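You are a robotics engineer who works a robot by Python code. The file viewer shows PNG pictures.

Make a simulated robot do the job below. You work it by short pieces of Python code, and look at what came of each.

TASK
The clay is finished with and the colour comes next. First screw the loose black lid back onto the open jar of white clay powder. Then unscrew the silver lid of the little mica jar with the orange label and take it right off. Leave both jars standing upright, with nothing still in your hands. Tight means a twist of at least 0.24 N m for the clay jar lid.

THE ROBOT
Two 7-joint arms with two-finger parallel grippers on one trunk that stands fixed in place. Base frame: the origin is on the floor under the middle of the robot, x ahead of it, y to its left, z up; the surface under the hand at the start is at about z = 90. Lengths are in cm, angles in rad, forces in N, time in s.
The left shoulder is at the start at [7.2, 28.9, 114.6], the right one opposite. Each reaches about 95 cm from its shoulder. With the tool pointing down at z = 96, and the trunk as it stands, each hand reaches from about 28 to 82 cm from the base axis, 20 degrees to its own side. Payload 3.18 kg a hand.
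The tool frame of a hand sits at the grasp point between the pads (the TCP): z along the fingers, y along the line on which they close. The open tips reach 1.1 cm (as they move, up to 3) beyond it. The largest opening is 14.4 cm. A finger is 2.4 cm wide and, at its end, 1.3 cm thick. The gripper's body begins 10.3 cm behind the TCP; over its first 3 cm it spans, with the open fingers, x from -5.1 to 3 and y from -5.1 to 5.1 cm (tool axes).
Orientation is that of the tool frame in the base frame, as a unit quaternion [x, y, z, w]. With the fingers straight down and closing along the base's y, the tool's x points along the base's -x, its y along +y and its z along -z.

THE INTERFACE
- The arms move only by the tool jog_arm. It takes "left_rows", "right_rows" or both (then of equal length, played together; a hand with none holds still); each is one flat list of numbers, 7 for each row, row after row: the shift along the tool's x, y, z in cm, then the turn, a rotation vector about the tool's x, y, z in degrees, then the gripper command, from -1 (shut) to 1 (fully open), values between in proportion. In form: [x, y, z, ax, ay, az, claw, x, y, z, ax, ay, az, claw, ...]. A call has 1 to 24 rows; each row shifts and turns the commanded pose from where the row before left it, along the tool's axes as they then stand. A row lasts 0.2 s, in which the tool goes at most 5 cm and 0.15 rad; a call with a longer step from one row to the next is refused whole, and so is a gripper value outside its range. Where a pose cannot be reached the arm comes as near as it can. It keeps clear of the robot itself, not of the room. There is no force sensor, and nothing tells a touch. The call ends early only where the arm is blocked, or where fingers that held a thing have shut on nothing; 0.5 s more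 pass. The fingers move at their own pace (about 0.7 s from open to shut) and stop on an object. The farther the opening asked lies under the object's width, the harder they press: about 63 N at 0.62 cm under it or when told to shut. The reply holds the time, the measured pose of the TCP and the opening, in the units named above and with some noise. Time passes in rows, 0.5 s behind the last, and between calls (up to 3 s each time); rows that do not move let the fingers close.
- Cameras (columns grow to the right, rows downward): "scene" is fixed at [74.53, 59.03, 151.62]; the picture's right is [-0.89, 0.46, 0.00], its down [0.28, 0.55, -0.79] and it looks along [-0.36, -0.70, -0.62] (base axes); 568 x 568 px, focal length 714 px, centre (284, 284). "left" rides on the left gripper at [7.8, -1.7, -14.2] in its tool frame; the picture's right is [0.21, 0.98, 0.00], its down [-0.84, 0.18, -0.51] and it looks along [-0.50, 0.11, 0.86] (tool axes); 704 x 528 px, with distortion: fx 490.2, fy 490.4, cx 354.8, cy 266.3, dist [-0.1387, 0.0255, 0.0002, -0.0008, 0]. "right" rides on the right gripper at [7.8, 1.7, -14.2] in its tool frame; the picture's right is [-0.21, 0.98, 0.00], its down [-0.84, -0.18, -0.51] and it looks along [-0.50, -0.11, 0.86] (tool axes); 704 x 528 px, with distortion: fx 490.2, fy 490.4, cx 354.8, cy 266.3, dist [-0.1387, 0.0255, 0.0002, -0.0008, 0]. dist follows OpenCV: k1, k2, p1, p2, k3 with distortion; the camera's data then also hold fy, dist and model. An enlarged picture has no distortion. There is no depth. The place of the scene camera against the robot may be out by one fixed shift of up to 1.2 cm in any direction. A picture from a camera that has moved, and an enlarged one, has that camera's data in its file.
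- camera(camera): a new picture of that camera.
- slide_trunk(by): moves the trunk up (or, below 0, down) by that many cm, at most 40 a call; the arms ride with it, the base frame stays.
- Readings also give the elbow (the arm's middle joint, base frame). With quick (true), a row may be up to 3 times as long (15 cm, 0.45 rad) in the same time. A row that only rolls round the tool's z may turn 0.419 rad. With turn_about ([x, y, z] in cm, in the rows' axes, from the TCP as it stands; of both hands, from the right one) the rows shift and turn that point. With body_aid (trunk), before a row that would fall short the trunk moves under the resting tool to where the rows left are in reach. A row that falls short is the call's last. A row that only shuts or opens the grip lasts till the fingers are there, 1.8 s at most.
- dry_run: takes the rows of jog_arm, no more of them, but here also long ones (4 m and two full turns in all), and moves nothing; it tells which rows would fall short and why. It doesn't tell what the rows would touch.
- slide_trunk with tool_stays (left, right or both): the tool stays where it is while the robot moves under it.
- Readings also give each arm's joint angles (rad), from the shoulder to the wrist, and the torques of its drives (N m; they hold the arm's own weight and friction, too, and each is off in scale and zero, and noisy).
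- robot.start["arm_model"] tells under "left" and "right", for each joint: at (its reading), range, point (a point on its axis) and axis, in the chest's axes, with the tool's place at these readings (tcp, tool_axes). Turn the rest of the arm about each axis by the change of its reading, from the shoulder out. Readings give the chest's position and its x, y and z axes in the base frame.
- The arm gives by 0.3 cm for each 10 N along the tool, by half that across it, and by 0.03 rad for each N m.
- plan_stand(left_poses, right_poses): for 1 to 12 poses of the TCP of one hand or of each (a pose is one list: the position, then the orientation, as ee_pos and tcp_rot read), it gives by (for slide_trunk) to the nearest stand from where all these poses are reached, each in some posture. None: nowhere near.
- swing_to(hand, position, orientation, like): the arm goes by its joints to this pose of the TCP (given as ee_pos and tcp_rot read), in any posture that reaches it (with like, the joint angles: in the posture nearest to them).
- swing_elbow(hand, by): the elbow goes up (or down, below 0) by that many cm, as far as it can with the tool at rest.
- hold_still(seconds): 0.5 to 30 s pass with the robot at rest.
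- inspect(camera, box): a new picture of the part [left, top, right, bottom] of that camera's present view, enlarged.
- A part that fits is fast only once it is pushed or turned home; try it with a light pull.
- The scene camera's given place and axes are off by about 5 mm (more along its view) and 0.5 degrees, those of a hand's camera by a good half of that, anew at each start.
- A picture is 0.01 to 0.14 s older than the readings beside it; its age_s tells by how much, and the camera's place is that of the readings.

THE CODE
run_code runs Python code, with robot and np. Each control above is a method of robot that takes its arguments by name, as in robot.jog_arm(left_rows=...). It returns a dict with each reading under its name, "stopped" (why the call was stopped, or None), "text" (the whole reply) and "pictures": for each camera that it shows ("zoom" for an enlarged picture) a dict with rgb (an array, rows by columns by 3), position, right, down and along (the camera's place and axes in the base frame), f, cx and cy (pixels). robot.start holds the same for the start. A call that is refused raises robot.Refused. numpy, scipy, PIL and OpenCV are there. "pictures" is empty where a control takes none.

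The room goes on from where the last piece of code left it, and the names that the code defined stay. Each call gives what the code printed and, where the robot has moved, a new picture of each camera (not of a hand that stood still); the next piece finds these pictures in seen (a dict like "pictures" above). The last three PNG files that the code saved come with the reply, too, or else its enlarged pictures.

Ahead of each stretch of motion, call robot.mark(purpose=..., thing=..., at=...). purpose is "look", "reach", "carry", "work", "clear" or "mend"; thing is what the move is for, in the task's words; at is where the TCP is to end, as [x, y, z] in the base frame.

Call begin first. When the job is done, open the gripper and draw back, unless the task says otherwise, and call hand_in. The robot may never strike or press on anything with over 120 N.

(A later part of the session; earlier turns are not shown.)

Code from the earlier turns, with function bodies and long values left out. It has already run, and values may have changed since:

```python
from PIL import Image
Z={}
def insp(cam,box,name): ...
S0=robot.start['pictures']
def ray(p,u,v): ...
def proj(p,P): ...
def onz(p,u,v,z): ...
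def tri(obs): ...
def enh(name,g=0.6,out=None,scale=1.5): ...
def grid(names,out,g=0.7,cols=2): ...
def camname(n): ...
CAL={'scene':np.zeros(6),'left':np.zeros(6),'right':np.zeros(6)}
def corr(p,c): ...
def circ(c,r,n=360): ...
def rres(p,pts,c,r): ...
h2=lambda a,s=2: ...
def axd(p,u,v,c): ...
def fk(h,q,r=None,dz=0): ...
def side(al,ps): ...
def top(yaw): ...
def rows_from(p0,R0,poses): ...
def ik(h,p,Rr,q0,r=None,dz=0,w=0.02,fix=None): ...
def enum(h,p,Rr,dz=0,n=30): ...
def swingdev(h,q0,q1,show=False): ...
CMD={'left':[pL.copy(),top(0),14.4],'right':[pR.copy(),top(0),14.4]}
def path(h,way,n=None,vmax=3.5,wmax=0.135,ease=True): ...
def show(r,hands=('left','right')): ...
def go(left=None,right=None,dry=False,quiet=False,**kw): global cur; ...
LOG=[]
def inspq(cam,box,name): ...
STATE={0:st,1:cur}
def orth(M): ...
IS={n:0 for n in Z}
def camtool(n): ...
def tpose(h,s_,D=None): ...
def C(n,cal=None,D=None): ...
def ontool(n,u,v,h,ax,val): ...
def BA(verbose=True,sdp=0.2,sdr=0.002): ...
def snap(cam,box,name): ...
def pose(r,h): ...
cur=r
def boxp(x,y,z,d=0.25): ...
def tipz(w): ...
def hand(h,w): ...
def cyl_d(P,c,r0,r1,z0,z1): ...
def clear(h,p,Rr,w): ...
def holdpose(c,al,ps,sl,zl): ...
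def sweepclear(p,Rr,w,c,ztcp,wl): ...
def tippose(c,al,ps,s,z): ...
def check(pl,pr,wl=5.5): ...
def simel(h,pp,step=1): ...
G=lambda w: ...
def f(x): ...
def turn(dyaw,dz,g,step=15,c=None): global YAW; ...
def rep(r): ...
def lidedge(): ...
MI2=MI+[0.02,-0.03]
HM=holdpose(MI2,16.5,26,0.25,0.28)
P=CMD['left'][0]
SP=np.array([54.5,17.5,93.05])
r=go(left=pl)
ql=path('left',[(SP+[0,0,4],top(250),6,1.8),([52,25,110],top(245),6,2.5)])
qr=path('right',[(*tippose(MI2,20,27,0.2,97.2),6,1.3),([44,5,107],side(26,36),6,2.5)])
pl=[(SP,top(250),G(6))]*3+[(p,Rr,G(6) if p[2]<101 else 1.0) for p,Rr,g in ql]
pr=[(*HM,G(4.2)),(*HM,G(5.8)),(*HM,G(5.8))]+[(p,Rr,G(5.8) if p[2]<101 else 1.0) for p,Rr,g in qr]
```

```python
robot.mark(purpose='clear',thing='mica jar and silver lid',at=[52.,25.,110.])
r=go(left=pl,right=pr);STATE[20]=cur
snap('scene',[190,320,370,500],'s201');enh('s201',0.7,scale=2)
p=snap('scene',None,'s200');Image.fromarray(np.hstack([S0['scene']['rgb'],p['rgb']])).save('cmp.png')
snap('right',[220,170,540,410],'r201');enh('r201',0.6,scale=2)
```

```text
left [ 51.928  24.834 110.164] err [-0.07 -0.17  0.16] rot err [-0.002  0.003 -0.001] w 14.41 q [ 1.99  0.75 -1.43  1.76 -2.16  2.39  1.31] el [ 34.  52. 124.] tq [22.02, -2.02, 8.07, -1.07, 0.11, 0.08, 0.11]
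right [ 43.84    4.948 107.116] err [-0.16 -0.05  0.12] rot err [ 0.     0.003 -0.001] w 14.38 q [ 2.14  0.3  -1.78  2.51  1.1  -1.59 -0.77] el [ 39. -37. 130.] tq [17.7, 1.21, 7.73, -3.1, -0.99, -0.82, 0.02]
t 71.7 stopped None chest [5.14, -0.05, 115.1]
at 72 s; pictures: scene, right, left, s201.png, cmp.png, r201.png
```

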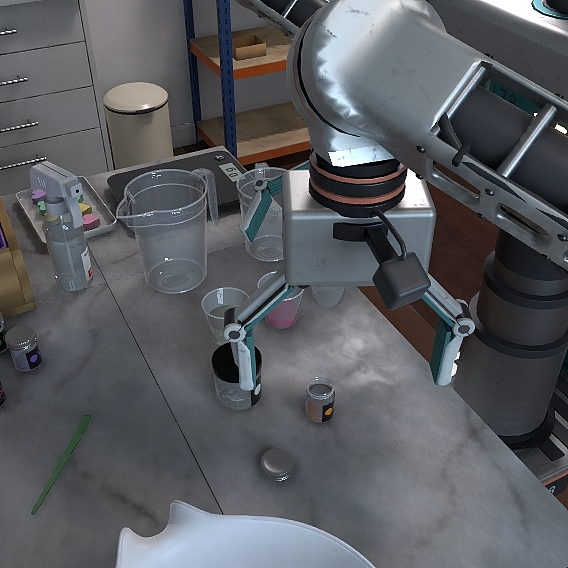

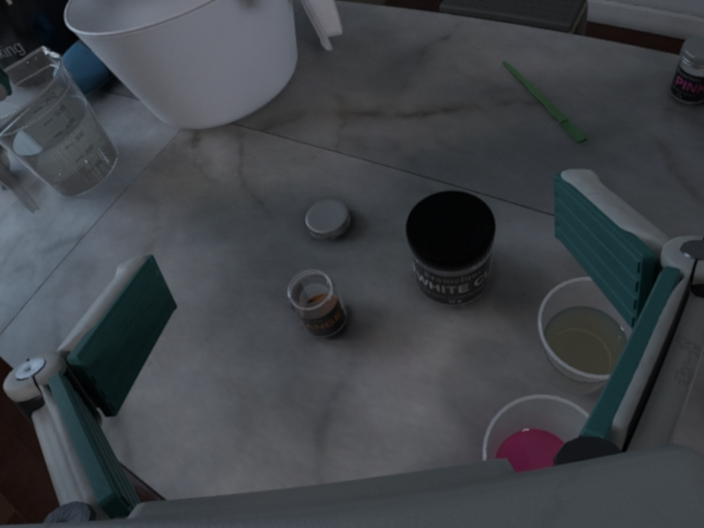

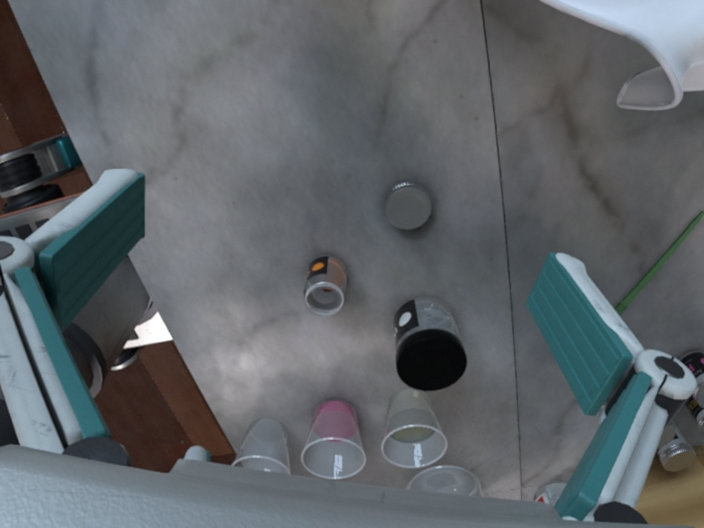

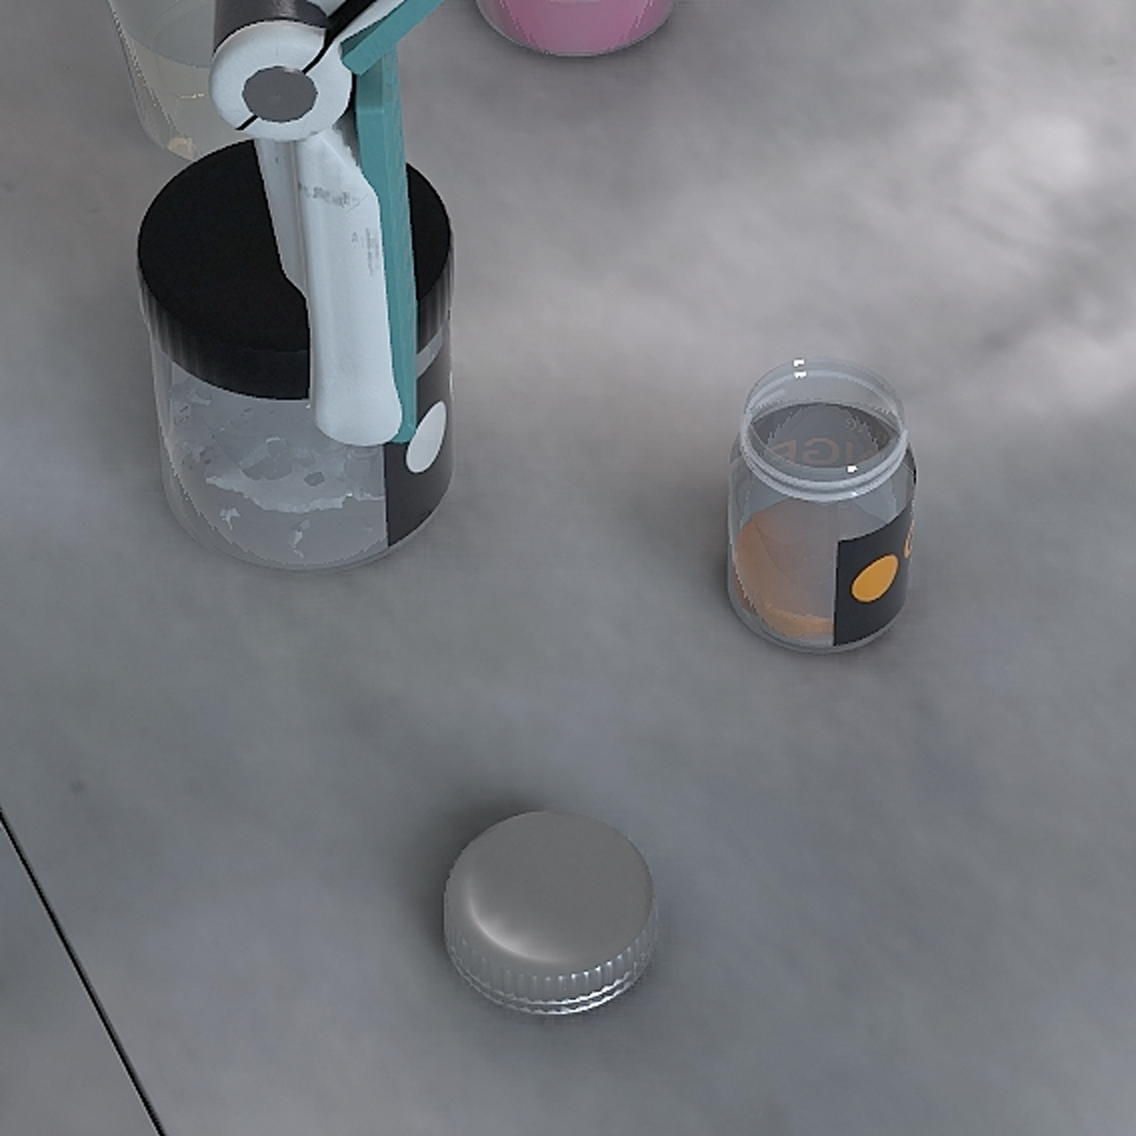

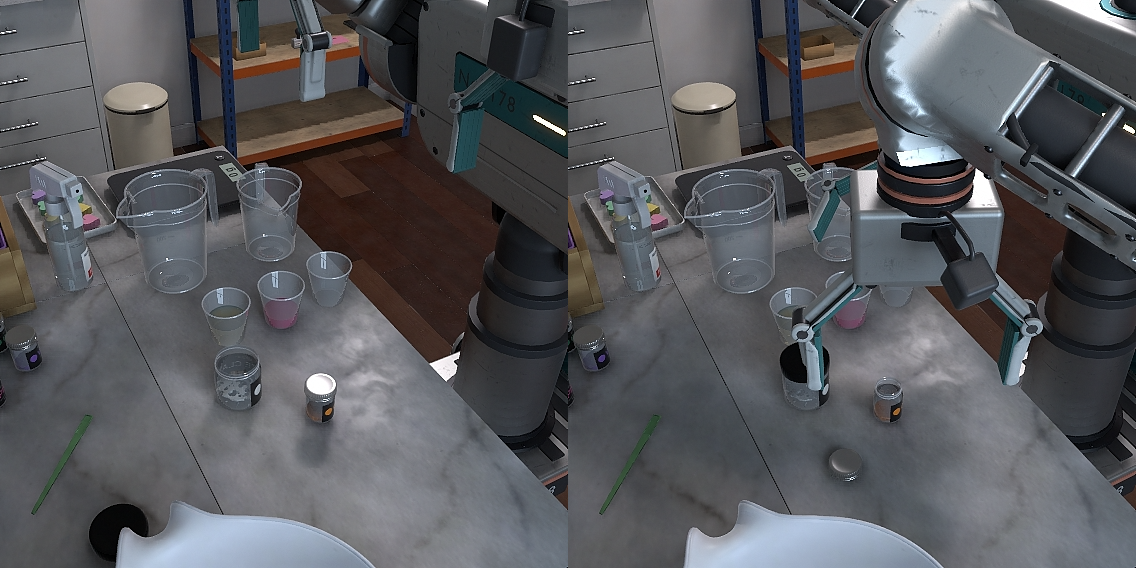

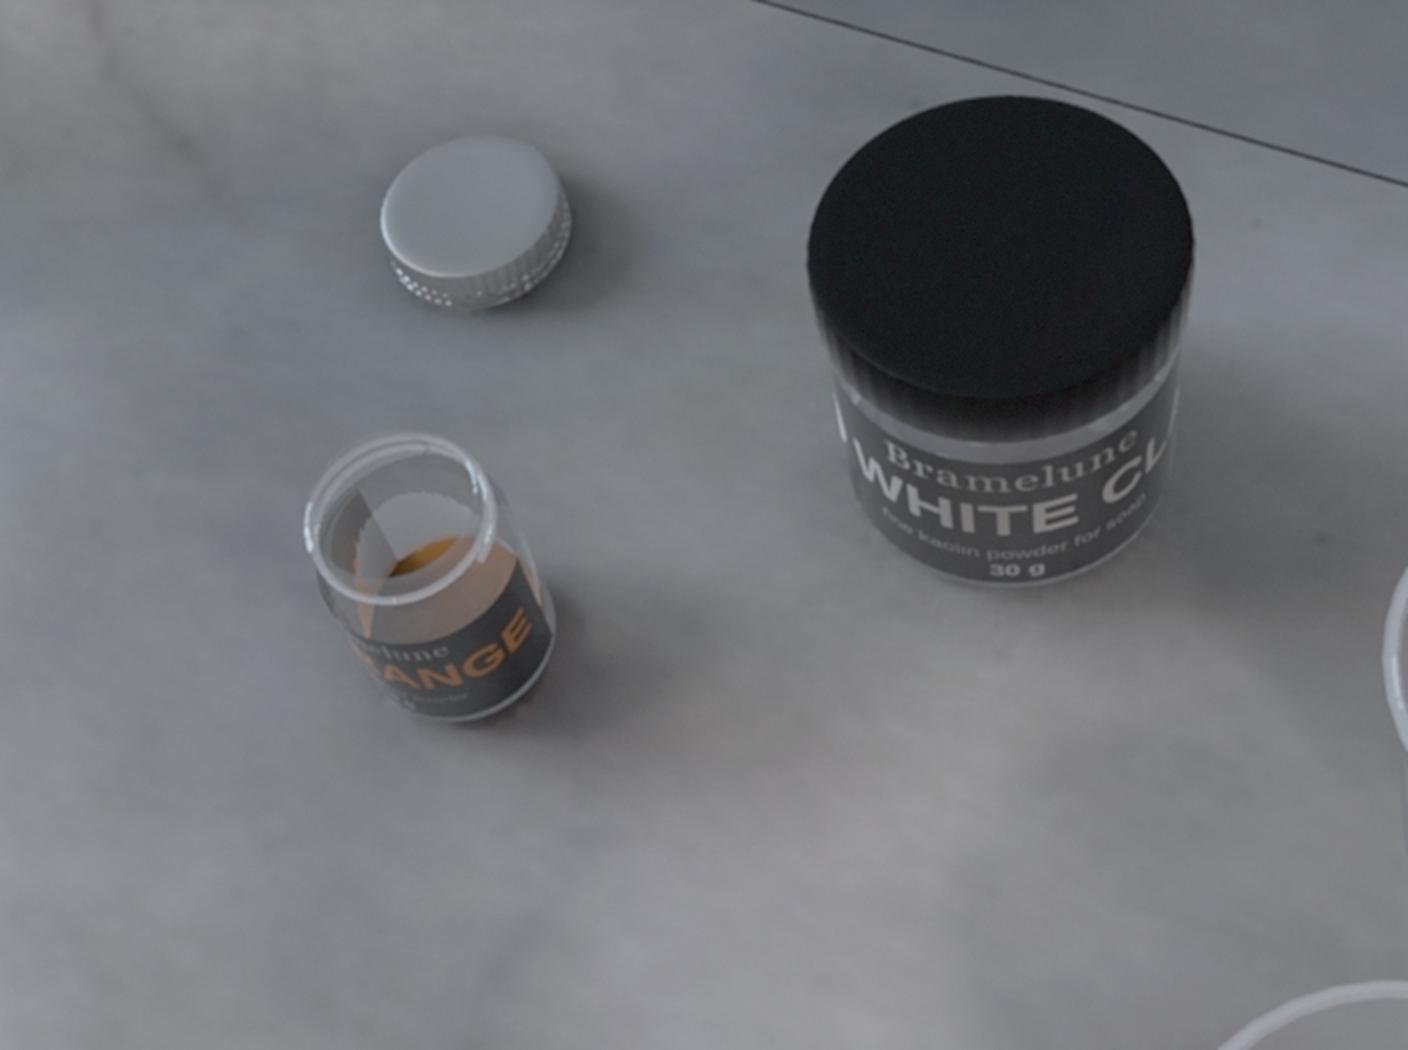

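Request:
hand_in()

```text
Handed in.
```

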